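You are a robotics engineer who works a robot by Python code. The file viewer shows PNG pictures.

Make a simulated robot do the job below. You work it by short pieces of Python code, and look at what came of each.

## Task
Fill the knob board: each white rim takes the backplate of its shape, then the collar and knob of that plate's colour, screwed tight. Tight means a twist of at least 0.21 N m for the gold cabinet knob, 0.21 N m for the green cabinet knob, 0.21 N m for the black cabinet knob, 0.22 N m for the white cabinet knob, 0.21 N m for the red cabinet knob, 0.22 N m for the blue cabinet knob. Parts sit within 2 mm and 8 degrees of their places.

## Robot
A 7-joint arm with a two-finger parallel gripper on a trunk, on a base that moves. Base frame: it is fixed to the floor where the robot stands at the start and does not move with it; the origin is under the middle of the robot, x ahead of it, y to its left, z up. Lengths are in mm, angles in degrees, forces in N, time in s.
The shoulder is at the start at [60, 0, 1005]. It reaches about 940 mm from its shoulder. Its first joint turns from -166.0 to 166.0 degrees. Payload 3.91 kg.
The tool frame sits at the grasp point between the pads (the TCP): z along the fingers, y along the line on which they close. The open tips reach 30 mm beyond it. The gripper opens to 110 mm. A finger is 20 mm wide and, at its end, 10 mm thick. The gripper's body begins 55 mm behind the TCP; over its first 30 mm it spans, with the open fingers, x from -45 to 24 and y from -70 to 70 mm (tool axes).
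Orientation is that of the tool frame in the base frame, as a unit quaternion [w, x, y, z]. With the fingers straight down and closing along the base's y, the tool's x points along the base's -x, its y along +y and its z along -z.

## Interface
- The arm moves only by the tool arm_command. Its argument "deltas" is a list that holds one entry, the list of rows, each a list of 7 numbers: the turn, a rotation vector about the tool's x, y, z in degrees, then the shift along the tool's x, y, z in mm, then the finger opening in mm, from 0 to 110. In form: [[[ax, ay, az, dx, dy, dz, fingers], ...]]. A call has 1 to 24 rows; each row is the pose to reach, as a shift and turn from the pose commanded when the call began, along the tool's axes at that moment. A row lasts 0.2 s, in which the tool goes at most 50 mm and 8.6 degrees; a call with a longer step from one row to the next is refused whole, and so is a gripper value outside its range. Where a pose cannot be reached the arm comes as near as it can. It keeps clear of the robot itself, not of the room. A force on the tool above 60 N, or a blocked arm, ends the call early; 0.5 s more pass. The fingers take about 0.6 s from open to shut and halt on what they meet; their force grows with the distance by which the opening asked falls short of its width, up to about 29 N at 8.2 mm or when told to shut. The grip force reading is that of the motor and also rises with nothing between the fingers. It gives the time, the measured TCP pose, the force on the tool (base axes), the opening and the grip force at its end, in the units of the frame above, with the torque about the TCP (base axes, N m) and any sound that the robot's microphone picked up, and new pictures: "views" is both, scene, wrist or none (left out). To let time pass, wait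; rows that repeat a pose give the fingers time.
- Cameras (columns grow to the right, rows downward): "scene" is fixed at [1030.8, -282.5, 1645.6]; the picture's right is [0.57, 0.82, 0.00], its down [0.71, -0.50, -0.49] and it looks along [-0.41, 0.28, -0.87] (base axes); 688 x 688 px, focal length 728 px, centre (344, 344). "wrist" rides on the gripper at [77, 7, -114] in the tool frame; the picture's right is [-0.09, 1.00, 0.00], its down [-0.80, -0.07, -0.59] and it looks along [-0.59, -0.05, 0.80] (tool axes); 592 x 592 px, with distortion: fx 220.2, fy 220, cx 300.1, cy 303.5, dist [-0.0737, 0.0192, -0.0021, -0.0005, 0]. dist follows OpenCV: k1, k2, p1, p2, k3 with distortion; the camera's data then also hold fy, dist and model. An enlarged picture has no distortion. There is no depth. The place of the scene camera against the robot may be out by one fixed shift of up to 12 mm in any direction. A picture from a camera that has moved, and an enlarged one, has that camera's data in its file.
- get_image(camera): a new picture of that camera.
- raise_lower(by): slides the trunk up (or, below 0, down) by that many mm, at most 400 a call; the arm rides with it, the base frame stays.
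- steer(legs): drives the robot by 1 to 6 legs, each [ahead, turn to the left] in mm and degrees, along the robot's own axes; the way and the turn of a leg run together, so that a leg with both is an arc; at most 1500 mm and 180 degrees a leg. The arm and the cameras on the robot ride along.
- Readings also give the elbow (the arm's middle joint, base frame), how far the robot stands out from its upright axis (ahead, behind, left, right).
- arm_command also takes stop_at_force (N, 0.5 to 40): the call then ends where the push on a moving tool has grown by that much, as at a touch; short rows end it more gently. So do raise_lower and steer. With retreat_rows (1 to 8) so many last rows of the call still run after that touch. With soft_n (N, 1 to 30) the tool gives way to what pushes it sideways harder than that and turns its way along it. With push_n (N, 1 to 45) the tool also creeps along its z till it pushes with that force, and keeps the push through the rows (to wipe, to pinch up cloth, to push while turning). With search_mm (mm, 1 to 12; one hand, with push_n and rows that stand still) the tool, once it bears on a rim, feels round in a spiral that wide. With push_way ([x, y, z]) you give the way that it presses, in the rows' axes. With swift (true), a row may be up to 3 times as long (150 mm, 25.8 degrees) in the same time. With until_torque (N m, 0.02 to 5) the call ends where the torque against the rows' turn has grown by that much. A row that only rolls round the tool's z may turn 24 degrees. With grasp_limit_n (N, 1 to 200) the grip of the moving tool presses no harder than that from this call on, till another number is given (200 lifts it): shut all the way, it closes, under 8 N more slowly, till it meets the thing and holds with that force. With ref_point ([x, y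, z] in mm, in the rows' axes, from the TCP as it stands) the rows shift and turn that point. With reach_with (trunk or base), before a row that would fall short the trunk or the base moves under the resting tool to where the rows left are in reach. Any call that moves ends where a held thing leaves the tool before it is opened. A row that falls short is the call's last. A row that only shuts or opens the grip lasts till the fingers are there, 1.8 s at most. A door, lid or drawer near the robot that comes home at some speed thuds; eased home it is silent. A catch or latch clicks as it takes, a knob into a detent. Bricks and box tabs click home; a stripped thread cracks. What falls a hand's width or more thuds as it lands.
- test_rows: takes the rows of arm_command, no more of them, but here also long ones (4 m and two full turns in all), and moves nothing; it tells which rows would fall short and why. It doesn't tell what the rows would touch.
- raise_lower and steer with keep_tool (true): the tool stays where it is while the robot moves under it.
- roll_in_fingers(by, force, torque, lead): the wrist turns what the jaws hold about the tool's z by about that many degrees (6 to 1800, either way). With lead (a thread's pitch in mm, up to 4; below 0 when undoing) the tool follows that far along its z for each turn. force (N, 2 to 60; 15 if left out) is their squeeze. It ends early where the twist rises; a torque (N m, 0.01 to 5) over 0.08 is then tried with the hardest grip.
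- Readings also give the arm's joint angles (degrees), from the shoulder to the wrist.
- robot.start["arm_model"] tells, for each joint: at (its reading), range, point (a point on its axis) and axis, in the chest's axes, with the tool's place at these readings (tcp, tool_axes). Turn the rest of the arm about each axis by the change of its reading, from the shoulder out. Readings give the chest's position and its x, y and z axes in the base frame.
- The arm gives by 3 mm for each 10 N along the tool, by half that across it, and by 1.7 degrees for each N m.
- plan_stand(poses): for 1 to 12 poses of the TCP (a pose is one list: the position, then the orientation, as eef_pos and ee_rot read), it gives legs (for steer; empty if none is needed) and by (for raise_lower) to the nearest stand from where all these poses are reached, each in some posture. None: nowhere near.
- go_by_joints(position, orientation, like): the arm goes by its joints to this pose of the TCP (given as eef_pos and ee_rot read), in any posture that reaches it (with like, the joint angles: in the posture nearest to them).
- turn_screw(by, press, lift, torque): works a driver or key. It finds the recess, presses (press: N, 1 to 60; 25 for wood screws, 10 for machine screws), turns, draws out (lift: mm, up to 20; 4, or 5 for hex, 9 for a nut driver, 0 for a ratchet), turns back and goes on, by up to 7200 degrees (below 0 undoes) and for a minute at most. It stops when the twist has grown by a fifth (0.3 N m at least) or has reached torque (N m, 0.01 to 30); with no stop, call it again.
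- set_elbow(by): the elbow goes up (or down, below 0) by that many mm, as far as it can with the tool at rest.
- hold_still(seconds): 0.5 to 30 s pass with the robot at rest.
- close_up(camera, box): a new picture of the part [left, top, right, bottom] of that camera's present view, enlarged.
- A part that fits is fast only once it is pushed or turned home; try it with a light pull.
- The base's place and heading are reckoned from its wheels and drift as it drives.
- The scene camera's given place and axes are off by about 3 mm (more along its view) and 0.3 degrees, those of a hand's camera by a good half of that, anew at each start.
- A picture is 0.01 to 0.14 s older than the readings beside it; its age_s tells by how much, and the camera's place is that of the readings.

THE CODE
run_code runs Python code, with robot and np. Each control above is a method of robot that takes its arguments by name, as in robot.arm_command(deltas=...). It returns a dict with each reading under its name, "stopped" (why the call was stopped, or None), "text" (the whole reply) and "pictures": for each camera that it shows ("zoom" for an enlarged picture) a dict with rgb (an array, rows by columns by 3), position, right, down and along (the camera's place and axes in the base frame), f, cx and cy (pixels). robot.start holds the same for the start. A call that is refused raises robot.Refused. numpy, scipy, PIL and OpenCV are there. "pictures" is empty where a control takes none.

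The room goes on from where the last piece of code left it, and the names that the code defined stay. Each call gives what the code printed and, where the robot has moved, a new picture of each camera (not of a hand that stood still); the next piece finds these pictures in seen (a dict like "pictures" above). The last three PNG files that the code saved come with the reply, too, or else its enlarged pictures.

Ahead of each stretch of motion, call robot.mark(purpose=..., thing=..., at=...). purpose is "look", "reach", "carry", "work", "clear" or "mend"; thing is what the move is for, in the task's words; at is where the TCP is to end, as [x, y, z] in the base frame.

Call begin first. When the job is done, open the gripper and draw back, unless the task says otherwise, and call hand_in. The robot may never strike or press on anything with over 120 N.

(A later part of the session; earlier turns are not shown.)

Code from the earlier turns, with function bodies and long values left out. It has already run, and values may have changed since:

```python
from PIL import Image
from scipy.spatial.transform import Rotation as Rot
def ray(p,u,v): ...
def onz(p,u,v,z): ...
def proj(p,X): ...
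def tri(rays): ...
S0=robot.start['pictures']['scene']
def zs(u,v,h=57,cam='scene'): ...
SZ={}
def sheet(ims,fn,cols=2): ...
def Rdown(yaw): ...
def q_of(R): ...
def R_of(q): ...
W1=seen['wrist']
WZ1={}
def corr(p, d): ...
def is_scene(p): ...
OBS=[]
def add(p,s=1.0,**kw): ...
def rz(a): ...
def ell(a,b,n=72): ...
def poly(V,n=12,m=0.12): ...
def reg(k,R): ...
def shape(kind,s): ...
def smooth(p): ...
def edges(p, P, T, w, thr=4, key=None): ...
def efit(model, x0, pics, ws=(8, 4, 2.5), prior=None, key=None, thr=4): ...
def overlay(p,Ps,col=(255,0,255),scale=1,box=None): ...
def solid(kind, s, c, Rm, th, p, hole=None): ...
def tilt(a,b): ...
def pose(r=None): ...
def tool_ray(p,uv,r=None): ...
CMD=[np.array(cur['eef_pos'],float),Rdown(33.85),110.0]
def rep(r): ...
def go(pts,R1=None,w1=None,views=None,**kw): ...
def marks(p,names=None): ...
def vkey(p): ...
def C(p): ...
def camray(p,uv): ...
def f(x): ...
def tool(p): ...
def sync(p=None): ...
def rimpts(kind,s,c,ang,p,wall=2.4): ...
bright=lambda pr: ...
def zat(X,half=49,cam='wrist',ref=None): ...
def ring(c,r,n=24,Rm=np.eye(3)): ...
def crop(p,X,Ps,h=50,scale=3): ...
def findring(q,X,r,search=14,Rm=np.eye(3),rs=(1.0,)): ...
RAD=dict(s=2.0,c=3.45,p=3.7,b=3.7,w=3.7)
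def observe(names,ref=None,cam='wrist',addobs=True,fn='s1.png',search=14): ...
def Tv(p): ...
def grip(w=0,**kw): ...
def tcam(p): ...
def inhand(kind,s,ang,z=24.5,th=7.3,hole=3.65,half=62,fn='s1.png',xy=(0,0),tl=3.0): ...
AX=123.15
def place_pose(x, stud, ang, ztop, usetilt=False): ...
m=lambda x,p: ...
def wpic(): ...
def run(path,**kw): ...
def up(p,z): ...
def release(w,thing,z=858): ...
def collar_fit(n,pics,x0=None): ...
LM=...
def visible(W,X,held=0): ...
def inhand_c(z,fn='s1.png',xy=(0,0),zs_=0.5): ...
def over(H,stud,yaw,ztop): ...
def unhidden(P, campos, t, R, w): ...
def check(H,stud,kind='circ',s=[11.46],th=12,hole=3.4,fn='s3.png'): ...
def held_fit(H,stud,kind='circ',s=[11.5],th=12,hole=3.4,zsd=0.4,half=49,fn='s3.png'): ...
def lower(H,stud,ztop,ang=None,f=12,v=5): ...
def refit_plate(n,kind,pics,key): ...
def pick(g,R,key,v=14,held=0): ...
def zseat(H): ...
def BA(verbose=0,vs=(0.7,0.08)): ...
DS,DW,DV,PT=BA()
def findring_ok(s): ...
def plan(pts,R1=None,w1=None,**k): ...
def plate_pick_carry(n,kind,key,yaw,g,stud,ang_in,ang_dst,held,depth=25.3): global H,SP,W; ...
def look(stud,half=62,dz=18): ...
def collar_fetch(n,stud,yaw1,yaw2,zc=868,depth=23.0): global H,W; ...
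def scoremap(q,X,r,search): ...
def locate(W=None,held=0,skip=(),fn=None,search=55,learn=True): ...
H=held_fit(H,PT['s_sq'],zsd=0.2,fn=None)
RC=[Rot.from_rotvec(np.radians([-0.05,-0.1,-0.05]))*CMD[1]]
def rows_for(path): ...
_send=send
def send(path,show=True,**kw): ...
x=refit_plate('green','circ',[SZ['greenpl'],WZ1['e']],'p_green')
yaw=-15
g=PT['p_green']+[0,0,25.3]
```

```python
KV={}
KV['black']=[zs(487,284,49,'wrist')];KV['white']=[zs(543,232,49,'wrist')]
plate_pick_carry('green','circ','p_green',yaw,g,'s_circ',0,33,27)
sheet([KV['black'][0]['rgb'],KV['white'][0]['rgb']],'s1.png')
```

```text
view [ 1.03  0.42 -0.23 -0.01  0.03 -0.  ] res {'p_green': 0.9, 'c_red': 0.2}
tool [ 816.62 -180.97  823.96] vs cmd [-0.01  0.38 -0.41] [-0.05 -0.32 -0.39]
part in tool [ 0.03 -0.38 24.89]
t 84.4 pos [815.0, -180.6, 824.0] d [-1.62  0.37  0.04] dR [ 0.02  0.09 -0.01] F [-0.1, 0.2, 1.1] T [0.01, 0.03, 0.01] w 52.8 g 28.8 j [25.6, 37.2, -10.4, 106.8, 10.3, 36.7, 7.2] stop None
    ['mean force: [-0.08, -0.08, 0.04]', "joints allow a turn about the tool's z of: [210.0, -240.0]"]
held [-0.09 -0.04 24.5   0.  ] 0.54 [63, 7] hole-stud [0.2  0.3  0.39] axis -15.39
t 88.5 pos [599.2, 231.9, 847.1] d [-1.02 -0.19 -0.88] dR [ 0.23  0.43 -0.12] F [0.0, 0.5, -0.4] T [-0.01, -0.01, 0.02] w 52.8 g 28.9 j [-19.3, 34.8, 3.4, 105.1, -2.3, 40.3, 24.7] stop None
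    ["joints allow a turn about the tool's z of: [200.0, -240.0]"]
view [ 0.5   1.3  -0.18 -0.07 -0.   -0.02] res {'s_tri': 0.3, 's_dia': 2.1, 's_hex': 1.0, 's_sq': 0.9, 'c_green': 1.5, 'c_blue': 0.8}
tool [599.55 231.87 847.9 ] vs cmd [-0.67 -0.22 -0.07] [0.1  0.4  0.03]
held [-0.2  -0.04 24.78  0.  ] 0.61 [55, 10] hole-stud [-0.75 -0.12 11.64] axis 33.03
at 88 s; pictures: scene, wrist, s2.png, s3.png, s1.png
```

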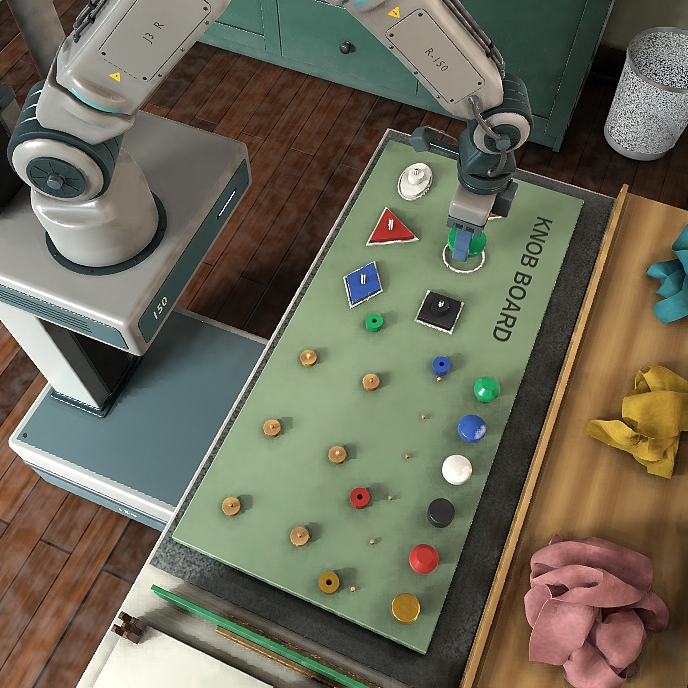

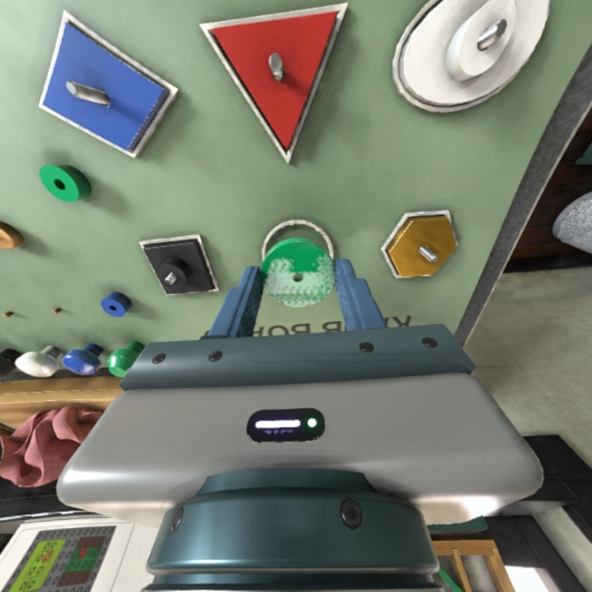

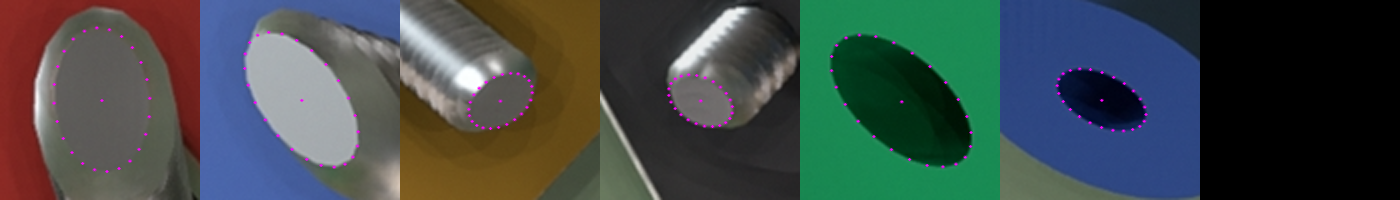

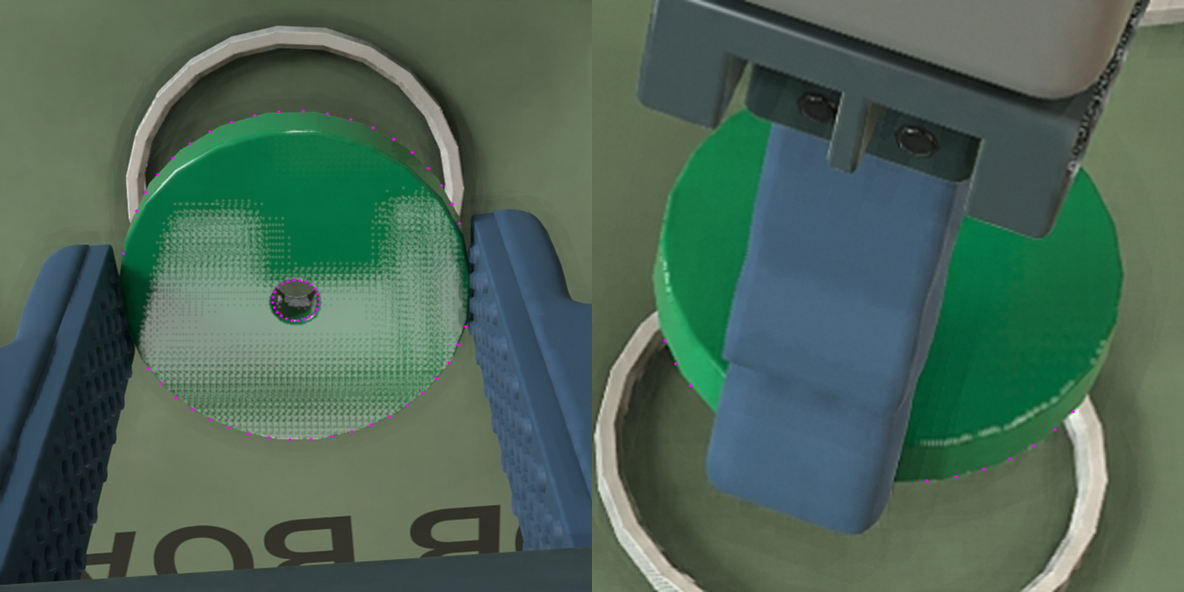

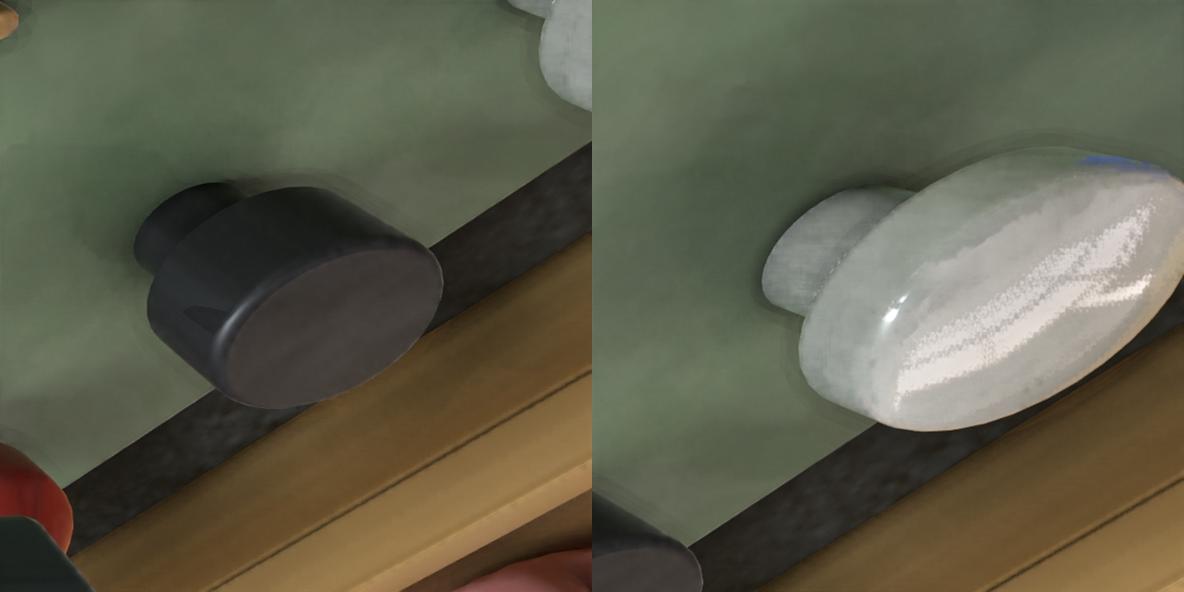

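```python
KV['side1']=[zs(60,358,49,'wrist'),zs(110,358,49,'wrist')]
r=lower(H,PT['s_circ'],zseat(H),33)
W=locate(held=27);look('s_circ')
sheet([k['rgb'] for k in KV['side1']],'s2.png')
```

```text
t 90.4 pos [600.6, 231.0, 816.6] d [ 0.47 -1.03 -0.05] dR [-0.11 -0.03 -0.01] F [0.5, 0.3, 0.1] T [0.03, -0.01, -0.01] w 52.8 g 28.9 j [-19.9, 38.2, 2.7, 105.5, -2.9, 36.6, 25.3] stop None
    ["joints allow a turn about the tool's z of: [200.0, -240.0]"]
view [ 0.38  0.08 -0.29 -0.03  0.02 -0.05] res {'s_tri': 0.4, 's_hex': 1.3, 's_sq': 0.8, 'c_blue': 0.1}
tool [600.16 231.72 816.93] vs cmd [ 0.03 -0.31  0.28] [-0.2   0.02 -0.01]
at 90 s; pictures: scene, wrist, s1.png, s2.png
```

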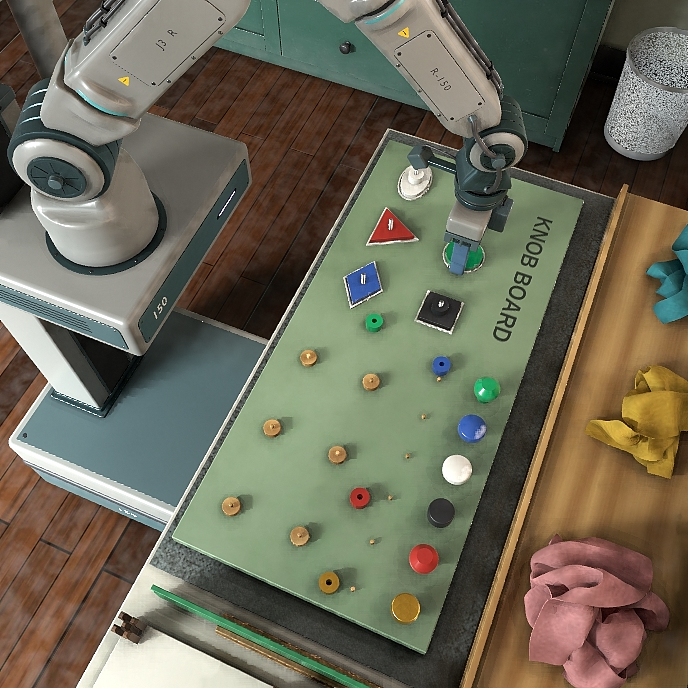

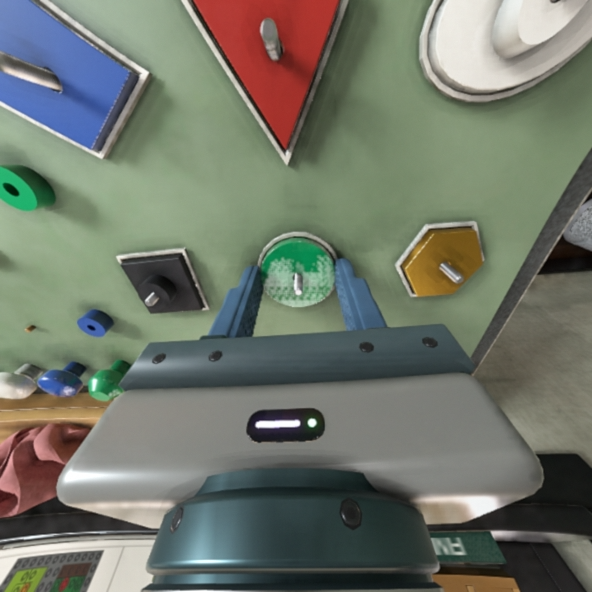

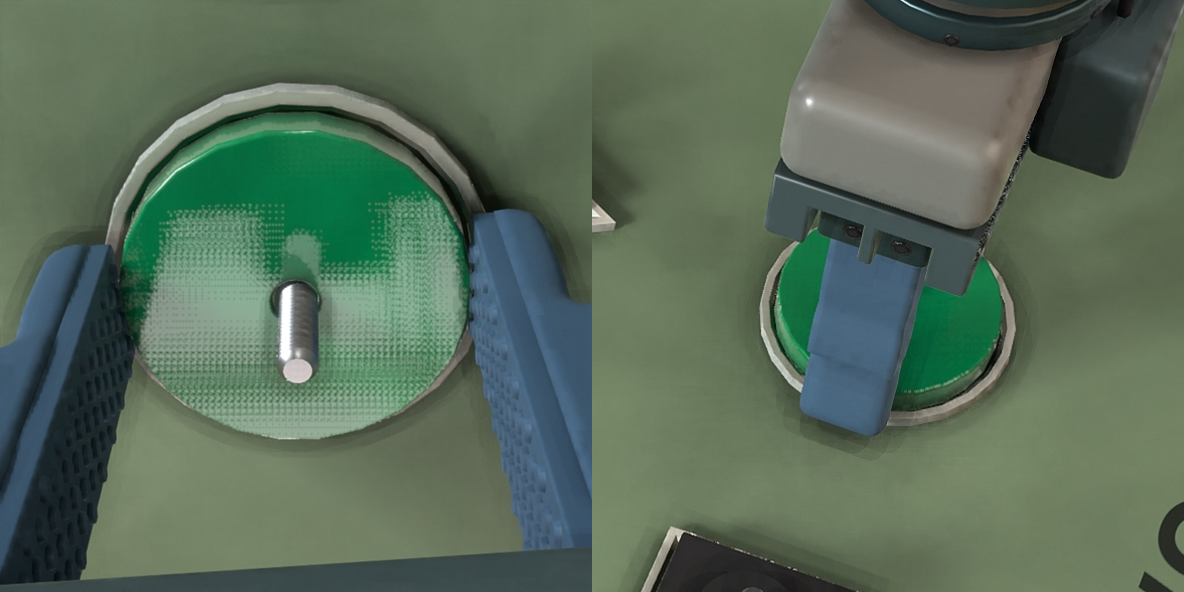

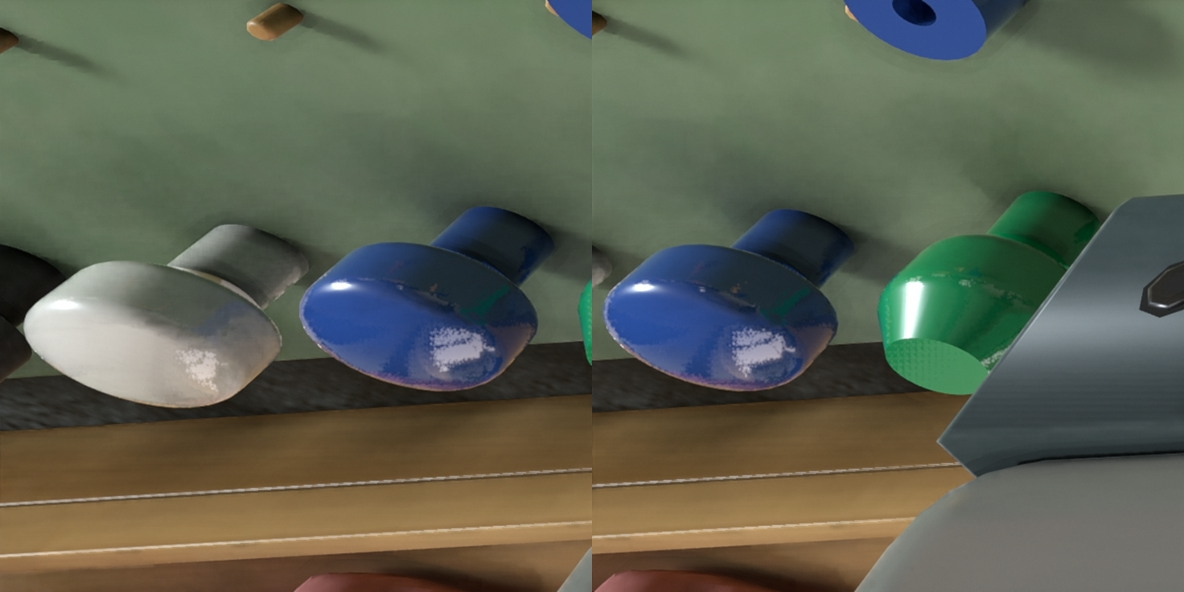

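```python
old=dict(PT);DS,DW,DV,PT=BA();sh=np.mean([PT[n]-old[n] for n in PT if n[0]=='s'],0);CMD[0]=CMD[0]+sh;ZP=PT['b_blue'][2];print(sh,ZP,PT['s_circ'],PT['c_green'])
print([onz(C(S0),*uv,789)[:2] for uv in [(439,379),(424,417),(407,456),(390,497),(372,541),(352,589)]],PT['c_blue'],PT['c_red'],PT['c_gold'])
release(62,'green backplate')
collar_fetch('green','s_circ',20,20)
```

```text
BA rms 0.46
[-0.12 -0.21 -0.35] 791.114987072193 [600.23 231.91 811.14] [624.4   56.6  795.15]
[array([741.76,  78.54]), array([774.42,  29.81]), array([804.98, -19.09]), array([835.89, -66.74]), array([ 867.3 , -114.69]), array([ 899.27, -164.18])] [728.03  92.49 795.15] [817.2  -98.02 795.15] [ 879.79 -182.45  795.15]
t 93.5 pos [624.6, 56.9, 817.5] d [ 0.2   0.3  -0.65] dR [0.23 0.04 0.15] F [0.3, -0.1, -0.5] T [-0.02, 0.0, -0.02] w 35.0 g 0.1 j [-5.1, 27.5, -1.0, 127.8, 1.2, 24.7, 16.8] stop None
    ["joints allow a turn about the tool's z of: [210.0, -250.0]"]
view [ 0.78 -0.24 -0.77  0.01  0.02  0.01] res {'s_dia': 0.4, 'c_green': 0.2}
tool [625.54  56.63 817.98] vs cmd [ 1.14  0.03 -0.17] [ 0.03 -0.    0.16]
part in tool [ 1.09  0.35 22.83]
t 94.0 pos [626.1, 56.3, 818.2] d [ 0.56 -0.33  0.22] dR [ 0.2   0.04 -0.01] F [0.5, 0.8, 0.0] T [0.02, 0.01, -0.04] w 21.7 g 29.1 j [-5.1, 27.4, -1.0, 127.7, 1.2, 24.8, 16.9] stop None
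    ['mean force: [-0.08, -0.09, -0.01]', "joints allow a turn about the tool's z of: [210.0, -250.0]"]
held [ 0.95 -0.05 23.3   0.  ] 0.29 [59, 0] hole-stud [ 0.27 -0.33 -0.47] axis 20.16
t 96.3 pos [599.8, 232.1, 851.1] d [-1.3  -0.18  0.67] dR [0.23 0.04 0.15] F [-0.1, -0.2, 0.7] T [0.01, -0.03, 0.0] w 21.7 g 28.8 j [-22.0, 34.5, 0.0, 105.0, 0.1, 40.5, 35.7] stop None
    ["joints allow a turn about the tool's z of: [190.0, -260.0]"]
view [-0.64 -0.22  0.26 -0.02 -0.09  0.  ] res {'s_tri': 0.4, 's_hex': 0.5, 's_dia': 0.1, 's_sq': 0.7}
tool [600.4  231.91 850.78] vs cmd [-0.71 -0.37  0.35] [0.01 0.06 0.17]
held [ 0.93 -0.05 23.32  0.  ] 0.3 [59, 0] hole-stud [-0.71 -0.37 16.33] axis 20.17
at 96 s; pictures: scene, wrist, s1.png, s2.png, s3.png
```

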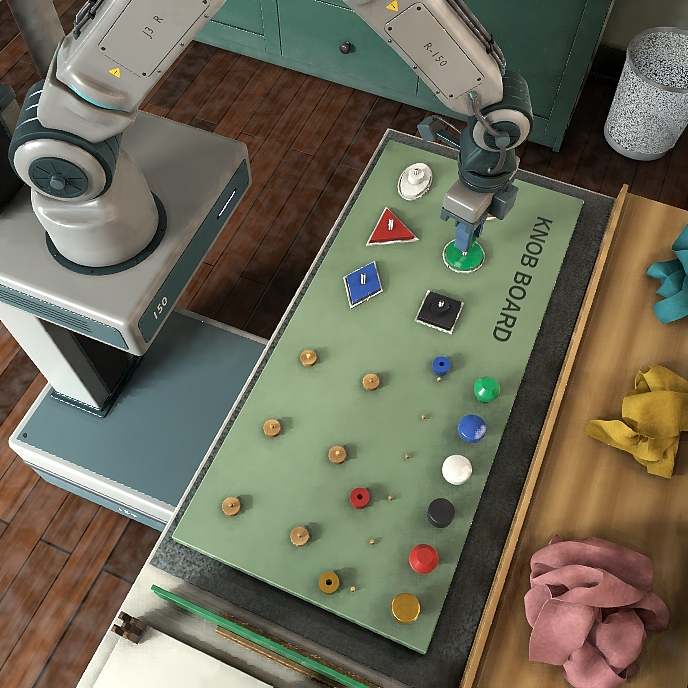

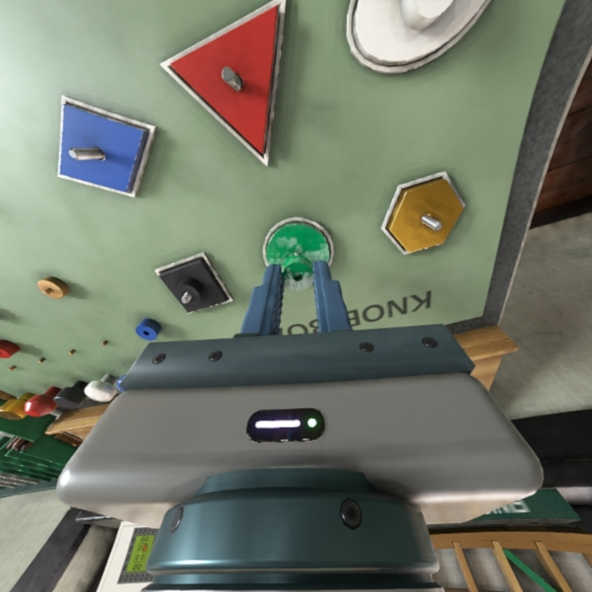

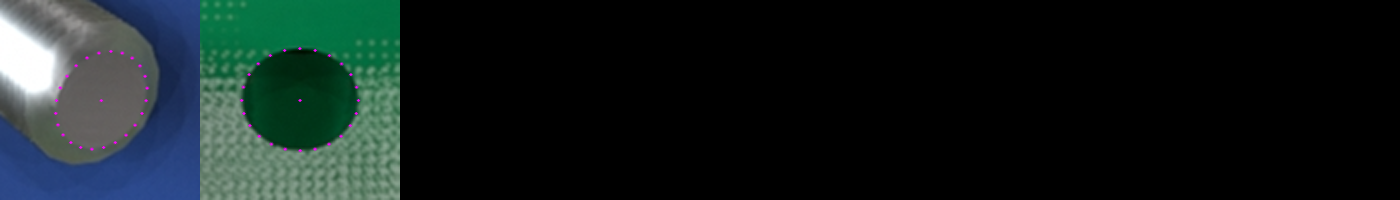

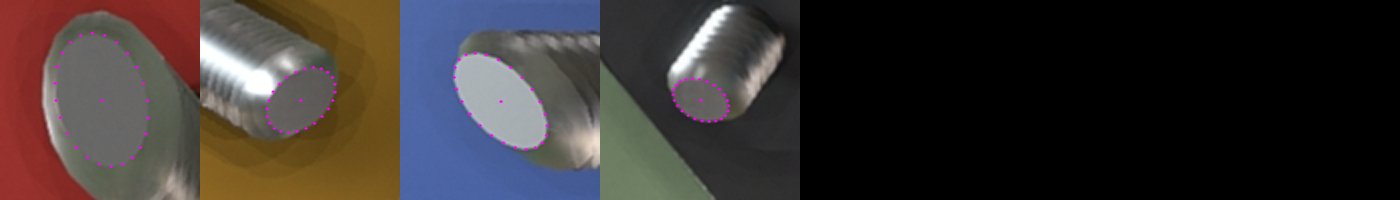

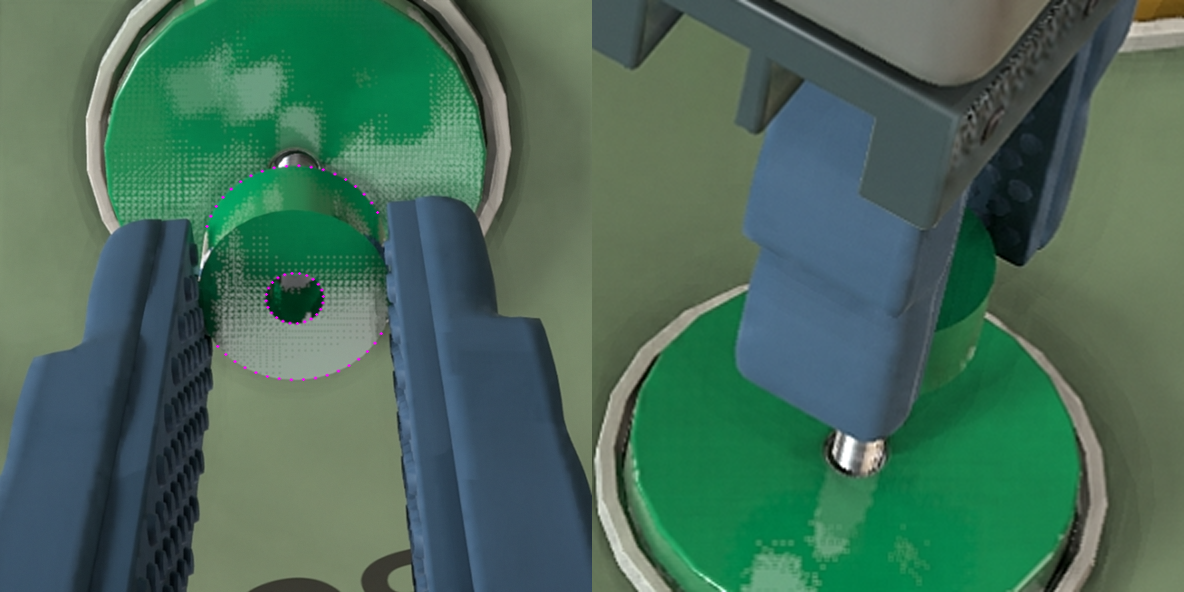

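```python
def collar_set(n,stud):
    global W
    H[0]+=0.1;H[2]-=0.2
    r=lower(H,PT[stud],ZP+12-0.3);assert not r['stopped']
    W=locate(held=12);im=zs(298,277,49,'wrist')['rgb']
    assert W is None or abs(CMD[0][2]-H[2]-ZP-12)<2
    release(33,n+' collar');return im
im=collar_set('green','s_circ')
collar_fetch('blue','s_dia',-25,-20)
sheet([im,zat(PT['s_circ']-[0,0,10],57,'scene')['rgb'][48:640,48:640]],'s1.png')
```

```text
t 98.0 pos [599.7, 233.8, 826.0] d [-1.47  1.49  0.06] dR [ 0.23  0.04 -0.02] F [-0.7, -0.1, 0.1] T [-0.01, 0.04, 0.0] w 21.7 g 28.7 j [-22.0, 37.2, -0.1, 105.1, 0.1, 37.6, 35.6] stop None
    ["joints allow a turn about the tool's z of: [190.0, -260.0]"]
view [-0.22 -1.24 -0.31  0.   -0.07 -0.05] res {'s_tri': 0.6, 's_hex': 0.8, 's_dia': 0.2, 's_sq': 0.7}
tool [601.15 232.87 826.21] vs cmd [-0.03  0.55  0.27] [ 0.04  0.02 -0.01]
t 101.2 pos [726.4, 91.7, 816.2] d [-1.63 -0.79 -1.95] dR [-0.21 -0.42 -0.18] F [0.4, -0.4, -0.3] T [-0.01, -0.03, -0.01] w 35.1 g 0.1 j [-9.0, 37.7, -11.2, 107.6, 11.3, 35.6, 50.0] stop None
    ["joints allow a turn about the tool's z of: [160.0, -280.0]"]
view [ 0.03  0.47  1.06 -0.02 -0.02  0.02] res {'s_sq': 0.3, 'c_blue': 0.4}
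tool [727.38  91.73 816.22] vs cmd [-0.66 -0.76 -1.93] [-0.16 -0.23 -0.28]
part in tool [-0.17  0.98 21.07]
t 101.8 pos [727.8, 92.1, 816.8] d [0.42 0.37 0.58] dR [-0.03 -0.08  0.1 ] F [-0.2, 0.5, -0.1] T [-0.01, 0.0, -0.02] w 22.0 g 28.8 j [-9.0, 37.6, -11.3, 107.6, 11.2, 35.7, 50.1] stop None
    ['mean force: [-0.08, 0.05, 0.04]', "joints allow a turn about the tool's z of: [160.0, -280.0]"]
held [-0.32  0.   21.05  0.  ] 0.57 [62, 13] hole-stud [-0.28 -0.95  0.01] axis -25.28
t 104.1 pos [560.7, 82.6, 850.5] d [-0.19  1.18  2.31] dR [ 0.3  -0.29 -0.28] F [0.0, 0.2, 0.1] T [-0.01, -0.06, -0.02] w 22.0 g 29.0 j [-21.7, 20.3, -8.8, 132.9, 6.5, 26.8, 61.7] stop None
    ["joints allow a turn about the tool's z of: [170.0, -300.0]"]
view [ 1.08 -0.1  -0.34  0.01  0.04  0.  ] res {'s_tri': 0.2, 's_circ': 0.2}
tool [560.9   81.85 850.02] vs cmd [0.01 0.43 1.83] [ 0.22 -0.27 -0.24]
held [-0.63  0.01 21.58  0.  ] 0.45 [61, 45] hole-stud [ 0.41  0.41 17.31] axis -20.24
at 104 s; pictures: scene, wrist, s2.png, s3.png, s1.png
```

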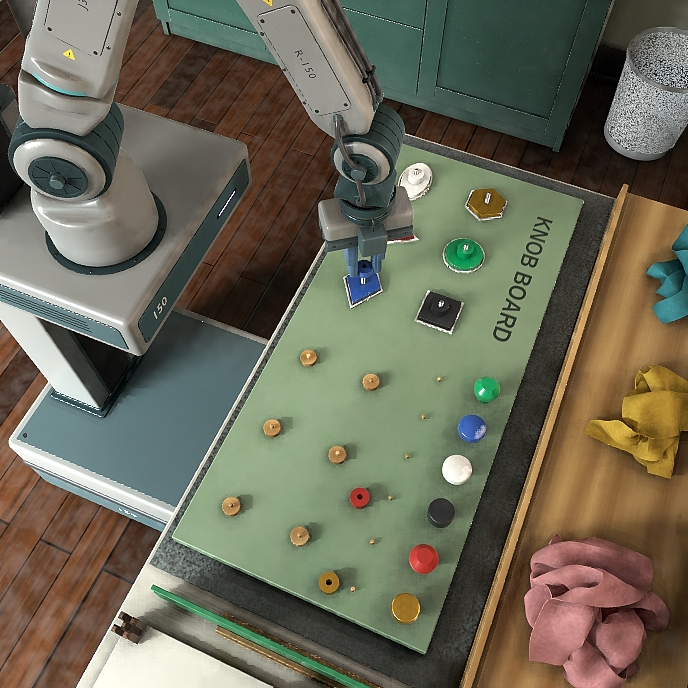

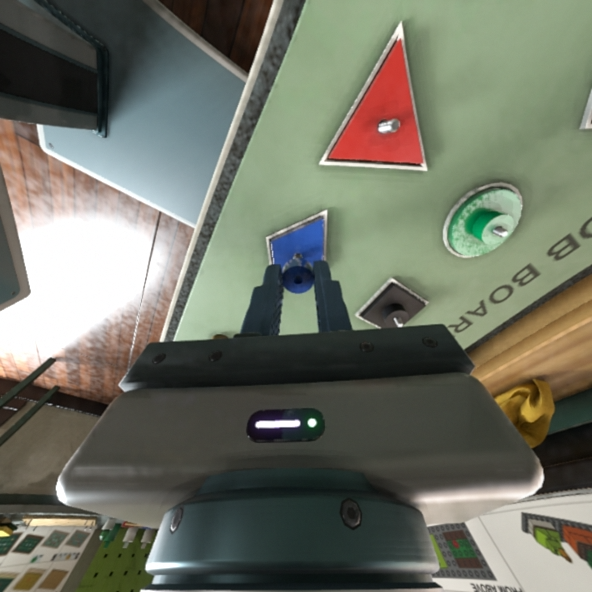

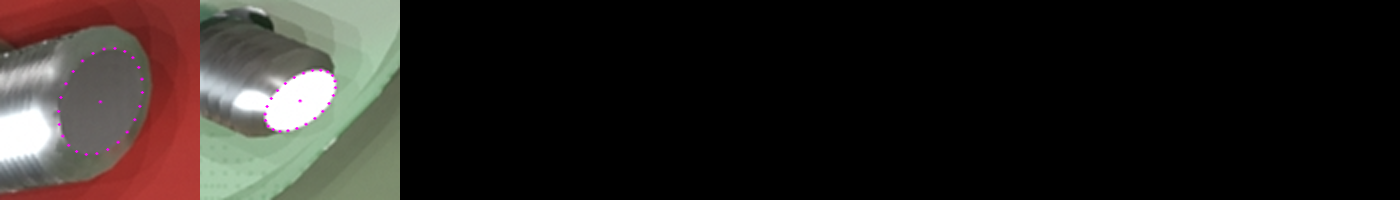

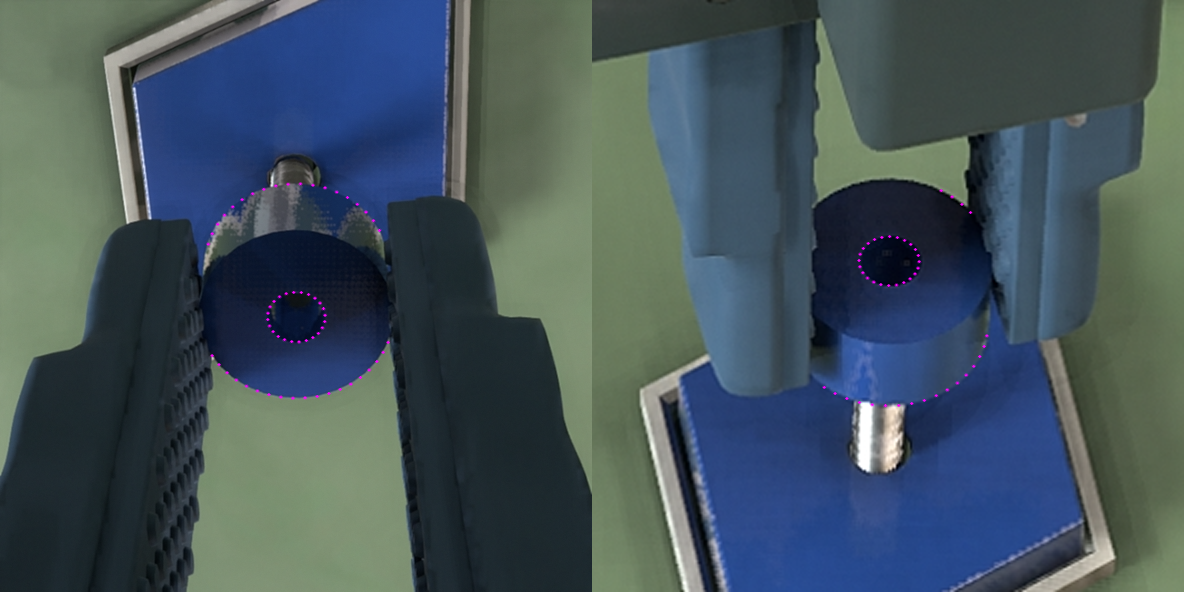

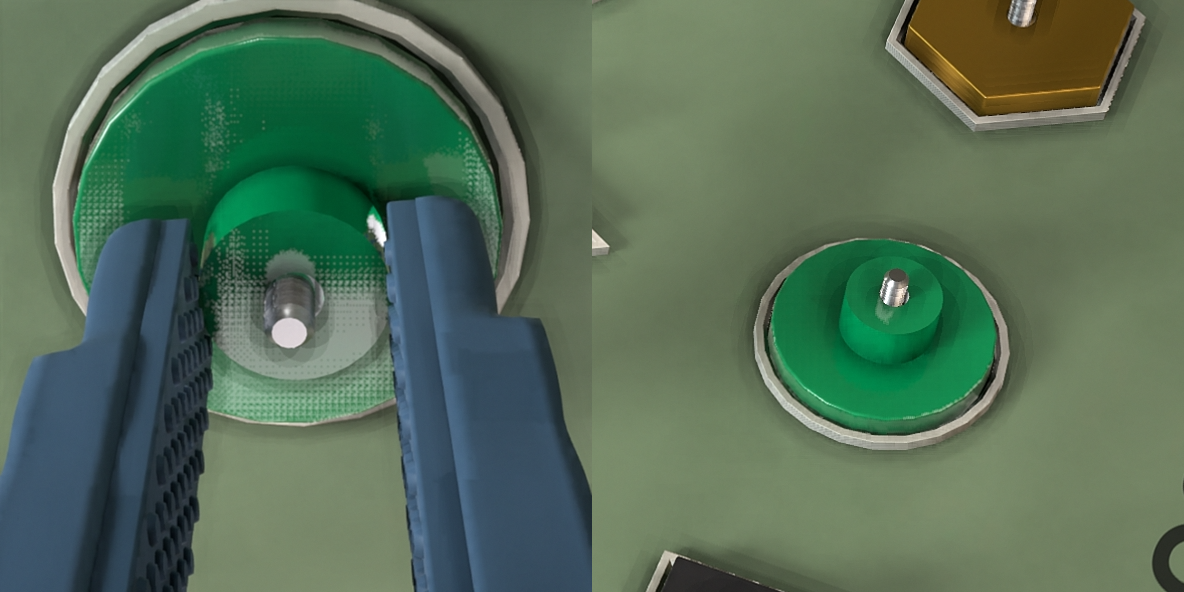

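```python
S=robot.get_image(camera='scene')['pictures']['scene'];ims=[];RAD['d']=10.0
for i,uv in enumerate([(308,358),(371,382),(271,428),(337,454),(231,506),(299,536)]):
    n=f'd_{i}';z=zs(*uv);q=C(z);X=onz(q,344,344,790.6)
    u,s,k=findring(q,X,10.0,14,rs=(0.94,0.97,1.0,1.03,1.06,1.1));PT[n]=onz(q,*u,790.6);print(n,PT[n],s,k)
    ims.append(crop(q,PT[n],[ring(PT[n],10*k)],h=80,scale=2)[0]);OBS.append((n,z,u,1.5))
for n,z in (('d_3',WZ1['e']),('d_4',WZ1['e']),('d_3',WZ1['d'])):
    q=C(z);u,s,k=findring(q,PT[n],10.0,8,rs=(0.94,0.97,1.0,1.03,1.06,1.1));print(n,tri([ray(q,*u),ray(C([o for o in OBS if o[0]==n][0][1]),*[o for o in OBS if o[0]==n][0][2])]),k)
sheet(ims,'s1.png',3)
```

```text
d_0 [620.79 -46.62 790.6 ] 3.8508628878311684 1.1
d_1 [696.13   2.44 790.6 ] 3.815775287596672 1.1
d_2 [ 680.7  -139.06  790.6 ] 3.8352287748606417 1.06
d_3 [756.08 -90.   790.6 ] 3.722367782327391 1.06
d_4 [ 740.75 -231.19  790.6 ] 3.9263069799099717 1.06
d_5 [ 816.09 -182.14  790.6 ] 3.778485251378548 1.06
d_3 (array([756.19, -89.85, 790.77]), [0.195450158129237, 0.19545015812933503]) 1.1
d_4 (array([ 740.74, -231.24,  790.67]), [0.05491361203484792, 0.054913612034825476]) 1.06
d_3 (array([756.22, -89.84, 790.84]), [0.2170587504632462, 0.21705875046324913]) 1.1
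at 104 s; pictures: s1.png
```

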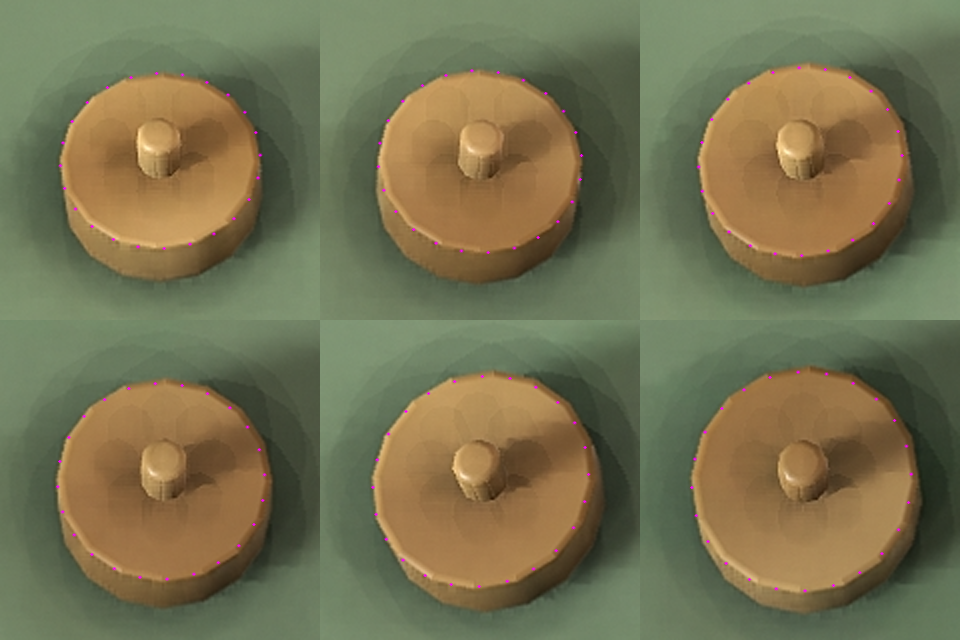

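```python
RAD['d']=10.8;LM|={f'd_{i}' for i in range(6)}
for i in range(6): PT[f'd_{i}'][2]=790.7
im=collar_set('blue','s_dia')
collar_fetch('red','s_tri',-5,3,zc=870,depth=23.3)
sheet([im,zat(PT['s_dia']-[0,0,10],57,'scene')['rgb'][48:640,48:640]],'s1.png')
```

```text
t 105.8 pos [560.4, 80.7, 825.2] d [-0.29 -0.79  1.01] dR [0.06 0.34 0.1 ] F [0.4, -0.9, 1.4] T [-0.01, 0.0, 0.01] w 22.0 g 29.4 j [-20.0, 24.2, -7.3, 133.2, 8.3, 23.2, 59.8] stop None
    ["joints allow a turn about the tool's z of: [170.0, -300.0]"]
view [ 0.4  -0.16  0.72  0.   -0.   -0.02] res {'s_tri': 0.3, 's_circ': 0.5}
tool [560.78  81.23 824.73] vs cmd [ 0.08 -0.27  0.54] [ 0.06  0.3  -0.03]
t 109.4 pos [816.8, -97.3, 816.0] d [-0.4   0.72 -2.45] dR [-0.23  0.01  0.53] F [-0.3, 0.1, 0.0] T [0.01, 0.0, -0.01] w 35.0 g 0.1 j [18.3, 38.7, -7.5, 104.7, 7.5, 37.1, 8.4] stop None
    ["joints allow a turn about the tool's z of: [210.0, -240.0]"]
view [ 0.2  -0.05 -0.7   0.02 -0.01  0.01] res {'d_3': 0.2, 'c_red': 0.9, 'd_5': 1.0, 'd_4': 0.3}
tool [817.22 -97.56 817.32] vs cmd [ 0.01  0.47 -1.13] [-0.12 -0.04  0.37]
part in tool [-0.   -0.42 22.17]
t 110.0 pos [816.9, -97.1, 816.0] d [-0.32  0.46 -1.32] dR [-0.11  0.05  0.16] F [0.1, 0.3, -0.1] T [-0.01, 0.01, 0.03] w 21.9 g 28.8 j [18.2, 38.7, -7.5, 104.7, 7.5, 37.1, 8.4] stop None
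    ['mean force: [0.15, 0.23, -0.02]', "joints allow a turn about the tool's z of: [210.0, -240.0]"]
held [-0.31 -0.07 22.58  0.  ] 0.25 [61, 0] hole-stud [ 0.34  0.33 -0.41] axis -4.63
t 113.8 pos [503.4, 169.6, 849.5] d [-0.17  0.34 -0.21] dR [ 0.11  0.12 -0.02] F [-0.6, 0.6, -0.6] T [0.0, 0.0, 0.02] w 21.9 g 28.7 j [-30.2, 24.0, -2.1, 125.5, 1.9, 30.4, 57.6] stop None
    ["joints allow a turn about the tool's z of: [170.0, -290.0]"]
view [-0.35 -1.22  0.57  0.03 -0.01 -0.06] res {'s_oval': 0.4, 's_hex': 0.8}
tool [504.4  169.53 849.93] vs cmd [0.83 0.28 0.22] [ 0.07  0.06 -0.02]
held [-0.11 -0.03 22.15 -0.  ] 0.4 [61, 26] hole-stud [ 0.6   0.33 16.64] axis 2.98
at 114 s; pictures: scene, wrist, s2.png, s3.png, s1.png
```

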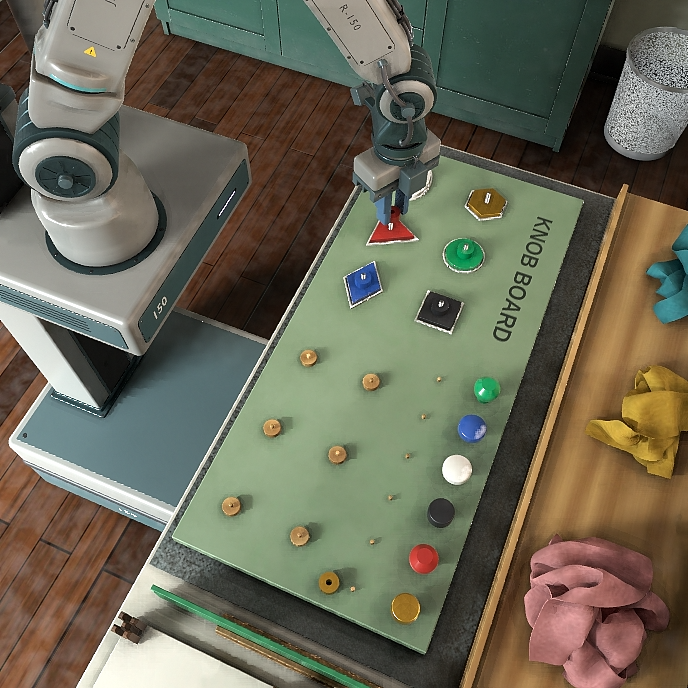

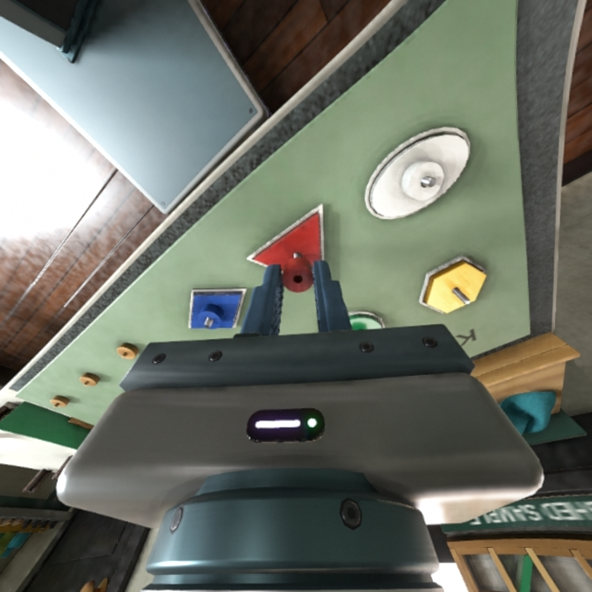

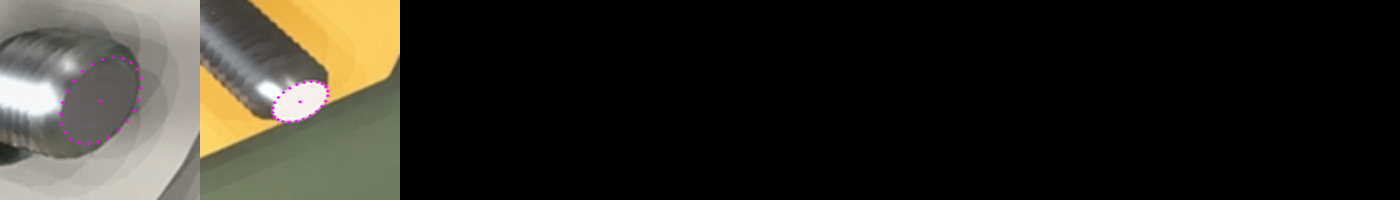

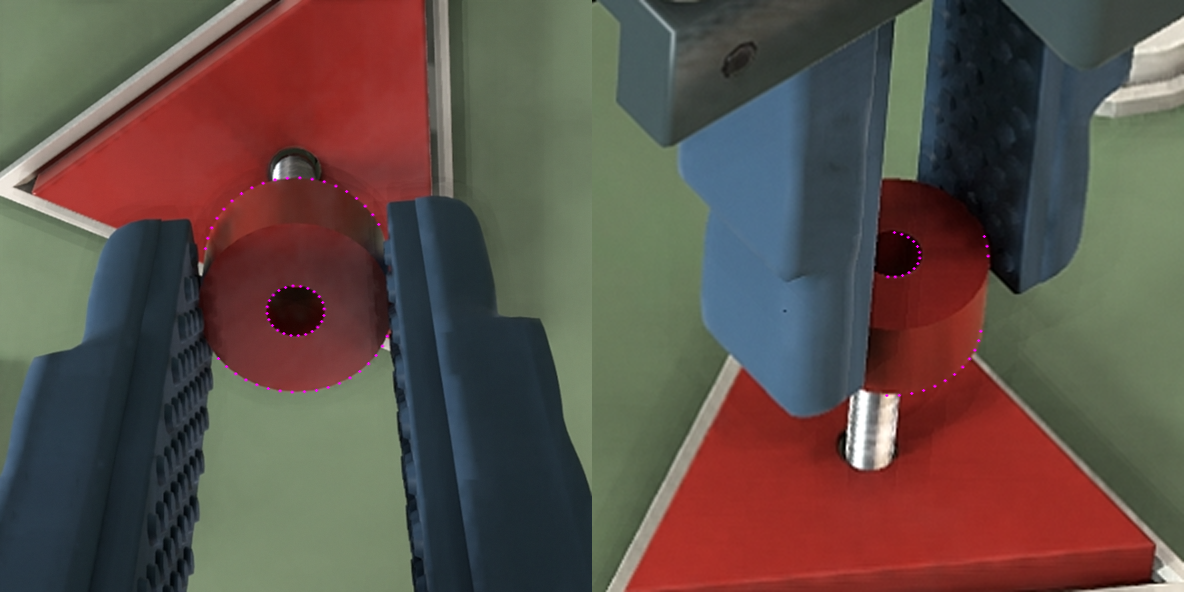

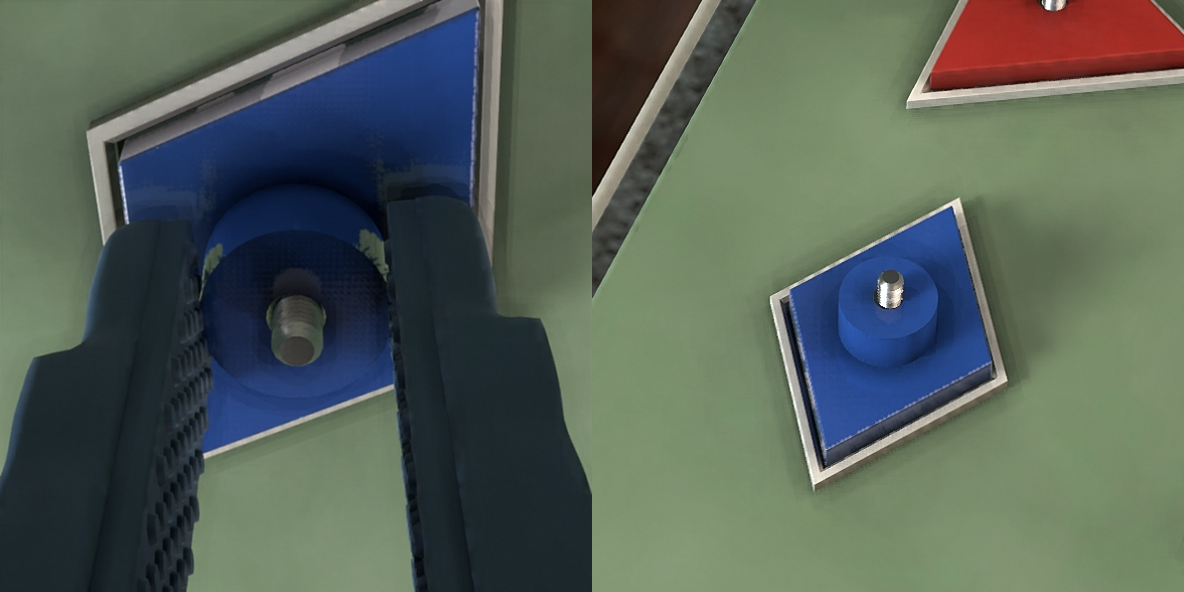

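```python
a1=robot.close_up(camera='scene',box=[100,570,218,688])['pictures']['zoom']
for uv in [(103,184),(121,182),(112,183)]:
    print(tri([ray(C(S0),152,589),ray(C(W1),*uv)]))
for z in (790,820,850): 
    X=onz(C(S0),300,655,z);print(z,X,(X-PT['c_gold'])[:2]@np.array([np.cos(np.radians(AX)),np.sin(np.radians(AX))]))
```

```text
(array([ 778.87, -351.12,  803.92]), [0.5738971121059552, 0.5738971121060705])
(array([ 772.8 , -348.86,  770.1 ]), [6.313361030676891, 6.313361030677092])
(array([ 775.95, -350.08,  787.52]), [2.7360861096528875, 2.7360861096528013])
790 [ 925.57 -249.44  790.  ] -81.11656541436852
820 [ 929.34 -249.96  820.  ] -83.61380192911403
850 [ 933.11 -250.48  850.  ] -86.11103844385954
at 114 s; pictures: 459_zoom.png
```

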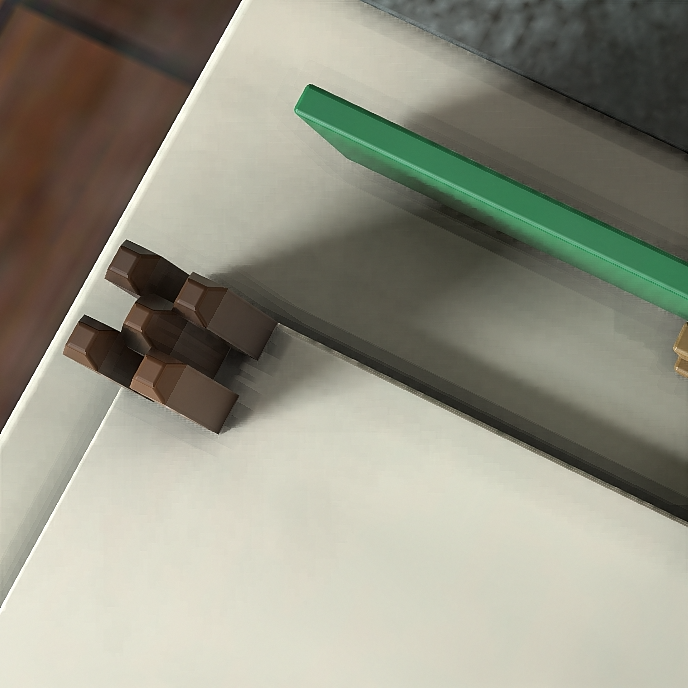

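```python
im=collar_set('red','s_tri')
_grip=grip
def grip(w=0,**kw):
    global grip
    grip=_grip
    Wk=wpic()
    for n,X in dict(gold=[950,-135,805],red=[918,-87,805],black=[887,-38,805]).items(): KV.setdefault(n,[]).append(zat(np.array(X,float),60,ref=Wk))
    return _grip(w,**kw)
collar_fetch('gold','s_hex',-15,45,zc=870,depth=23.5)
sheet([im,zat(PT['s_tri']-[0,0,10],57,'scene')['rgb'][48:640,48:640]],'s1.png')
sheet([KV[n][-1]['rgb'] for n in ('gold','red','black')],'s2.png',3)
```

```text
t 115.5 pos [503.9, 169.0, 825.1] d [ 0.02 -0.24  0.33] dR [0.11 0.12 0.  ] F [-1.5, -0.9, -0.8] T [0.03, 0.0, 0.02] w 21.9 g 28.6 j [-30.0, 27.3, -1.9, 126.0, 2.2, 26.6, 57.2] stop None
    ["joints allow a turn about the tool's z of: [170.0, -290.0]"]
too few landmarks ['s_oval']
t 120.8 pos [880.0, -182.7, 818.8] d [ 0.21 -0.25  0.15] dR [-0.11  0.01  0.07] F [-0.6, -0.6, -0.1] T [0.0, 0.01, 0.0] w 34.9 g 0.0 j [26.4, 44.7, -10.5, 92.2, 10.5, 44.1, 7.3] stop None
    ["joints allow a turn about the tool's z of: [200.0, -230.0]"]
view [ 0.39  0.    0.37  0.    0.02 -0.01] res {'d_5': 0.4, 'c_gold': 0.6}
tool [ 879.53 -182.5   819.93] vs cmd [-0.25 -0.05  1.27] [-0.17 -0.04  0.17]
part in tool [-0.2   0.18 24.77]
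t 121.3 pos [880.2, -182.8, 818.9] d [ 0.67 -0.3  -1.03] dR [ 0.05  0.05 -0.1 ] F [-0.6, 0.1, -0.8] T [-0.01, 0.02, -0.04] w 21.8 g 28.9 j [26.4, 44.7, -10.5, 92.1, 10.5, 44.2, 7.3] stop None
    ['mean force: [-0.49, -0.27, -0.3]', "joints allow a turn about the tool's z of: [200.0, -230.0]"]
held [-0.29 -0.05 24.8  -0.  ] 0.31 [62, 0] hole-stud [ 0.03 -0.24 -0.02] axis -14.83
t 126.4 pos [541.2, 319.6, 848.4] d [-1.42  0.03 -3.53] dR [ 0.11  0.04 -0.33] F [0.7, 0.0, -0.2] T [0.03, 0.01, -0.02] w 21.8 g 28.9 j [-28.1, 40.1, 5.6, 94.4, -4.8, 45.5, 25.2] stop None
    ["joints allow a turn about the tool's z of: [190.0, -240.0]"]
view [ 0.57 -0.43  0.04  0.02 -0.02  0.03] res {'s_oval': 0.1, 's_circ': 0.7, 's_sq': 0.4}
tool [542.26 318.62 850.3 ] vs cmd [-0.36 -0.95 -1.63] [ 0.28  0.05 -0.49]
held [-0.29 -0.05 24.79 -0.  ] 0.22 [59, 2] hole-stud [-0.38 -0.83 14.37] axis 44.51
at 126 s; pictures: scene, wrist, s3.png, s1.png, s2.png
```

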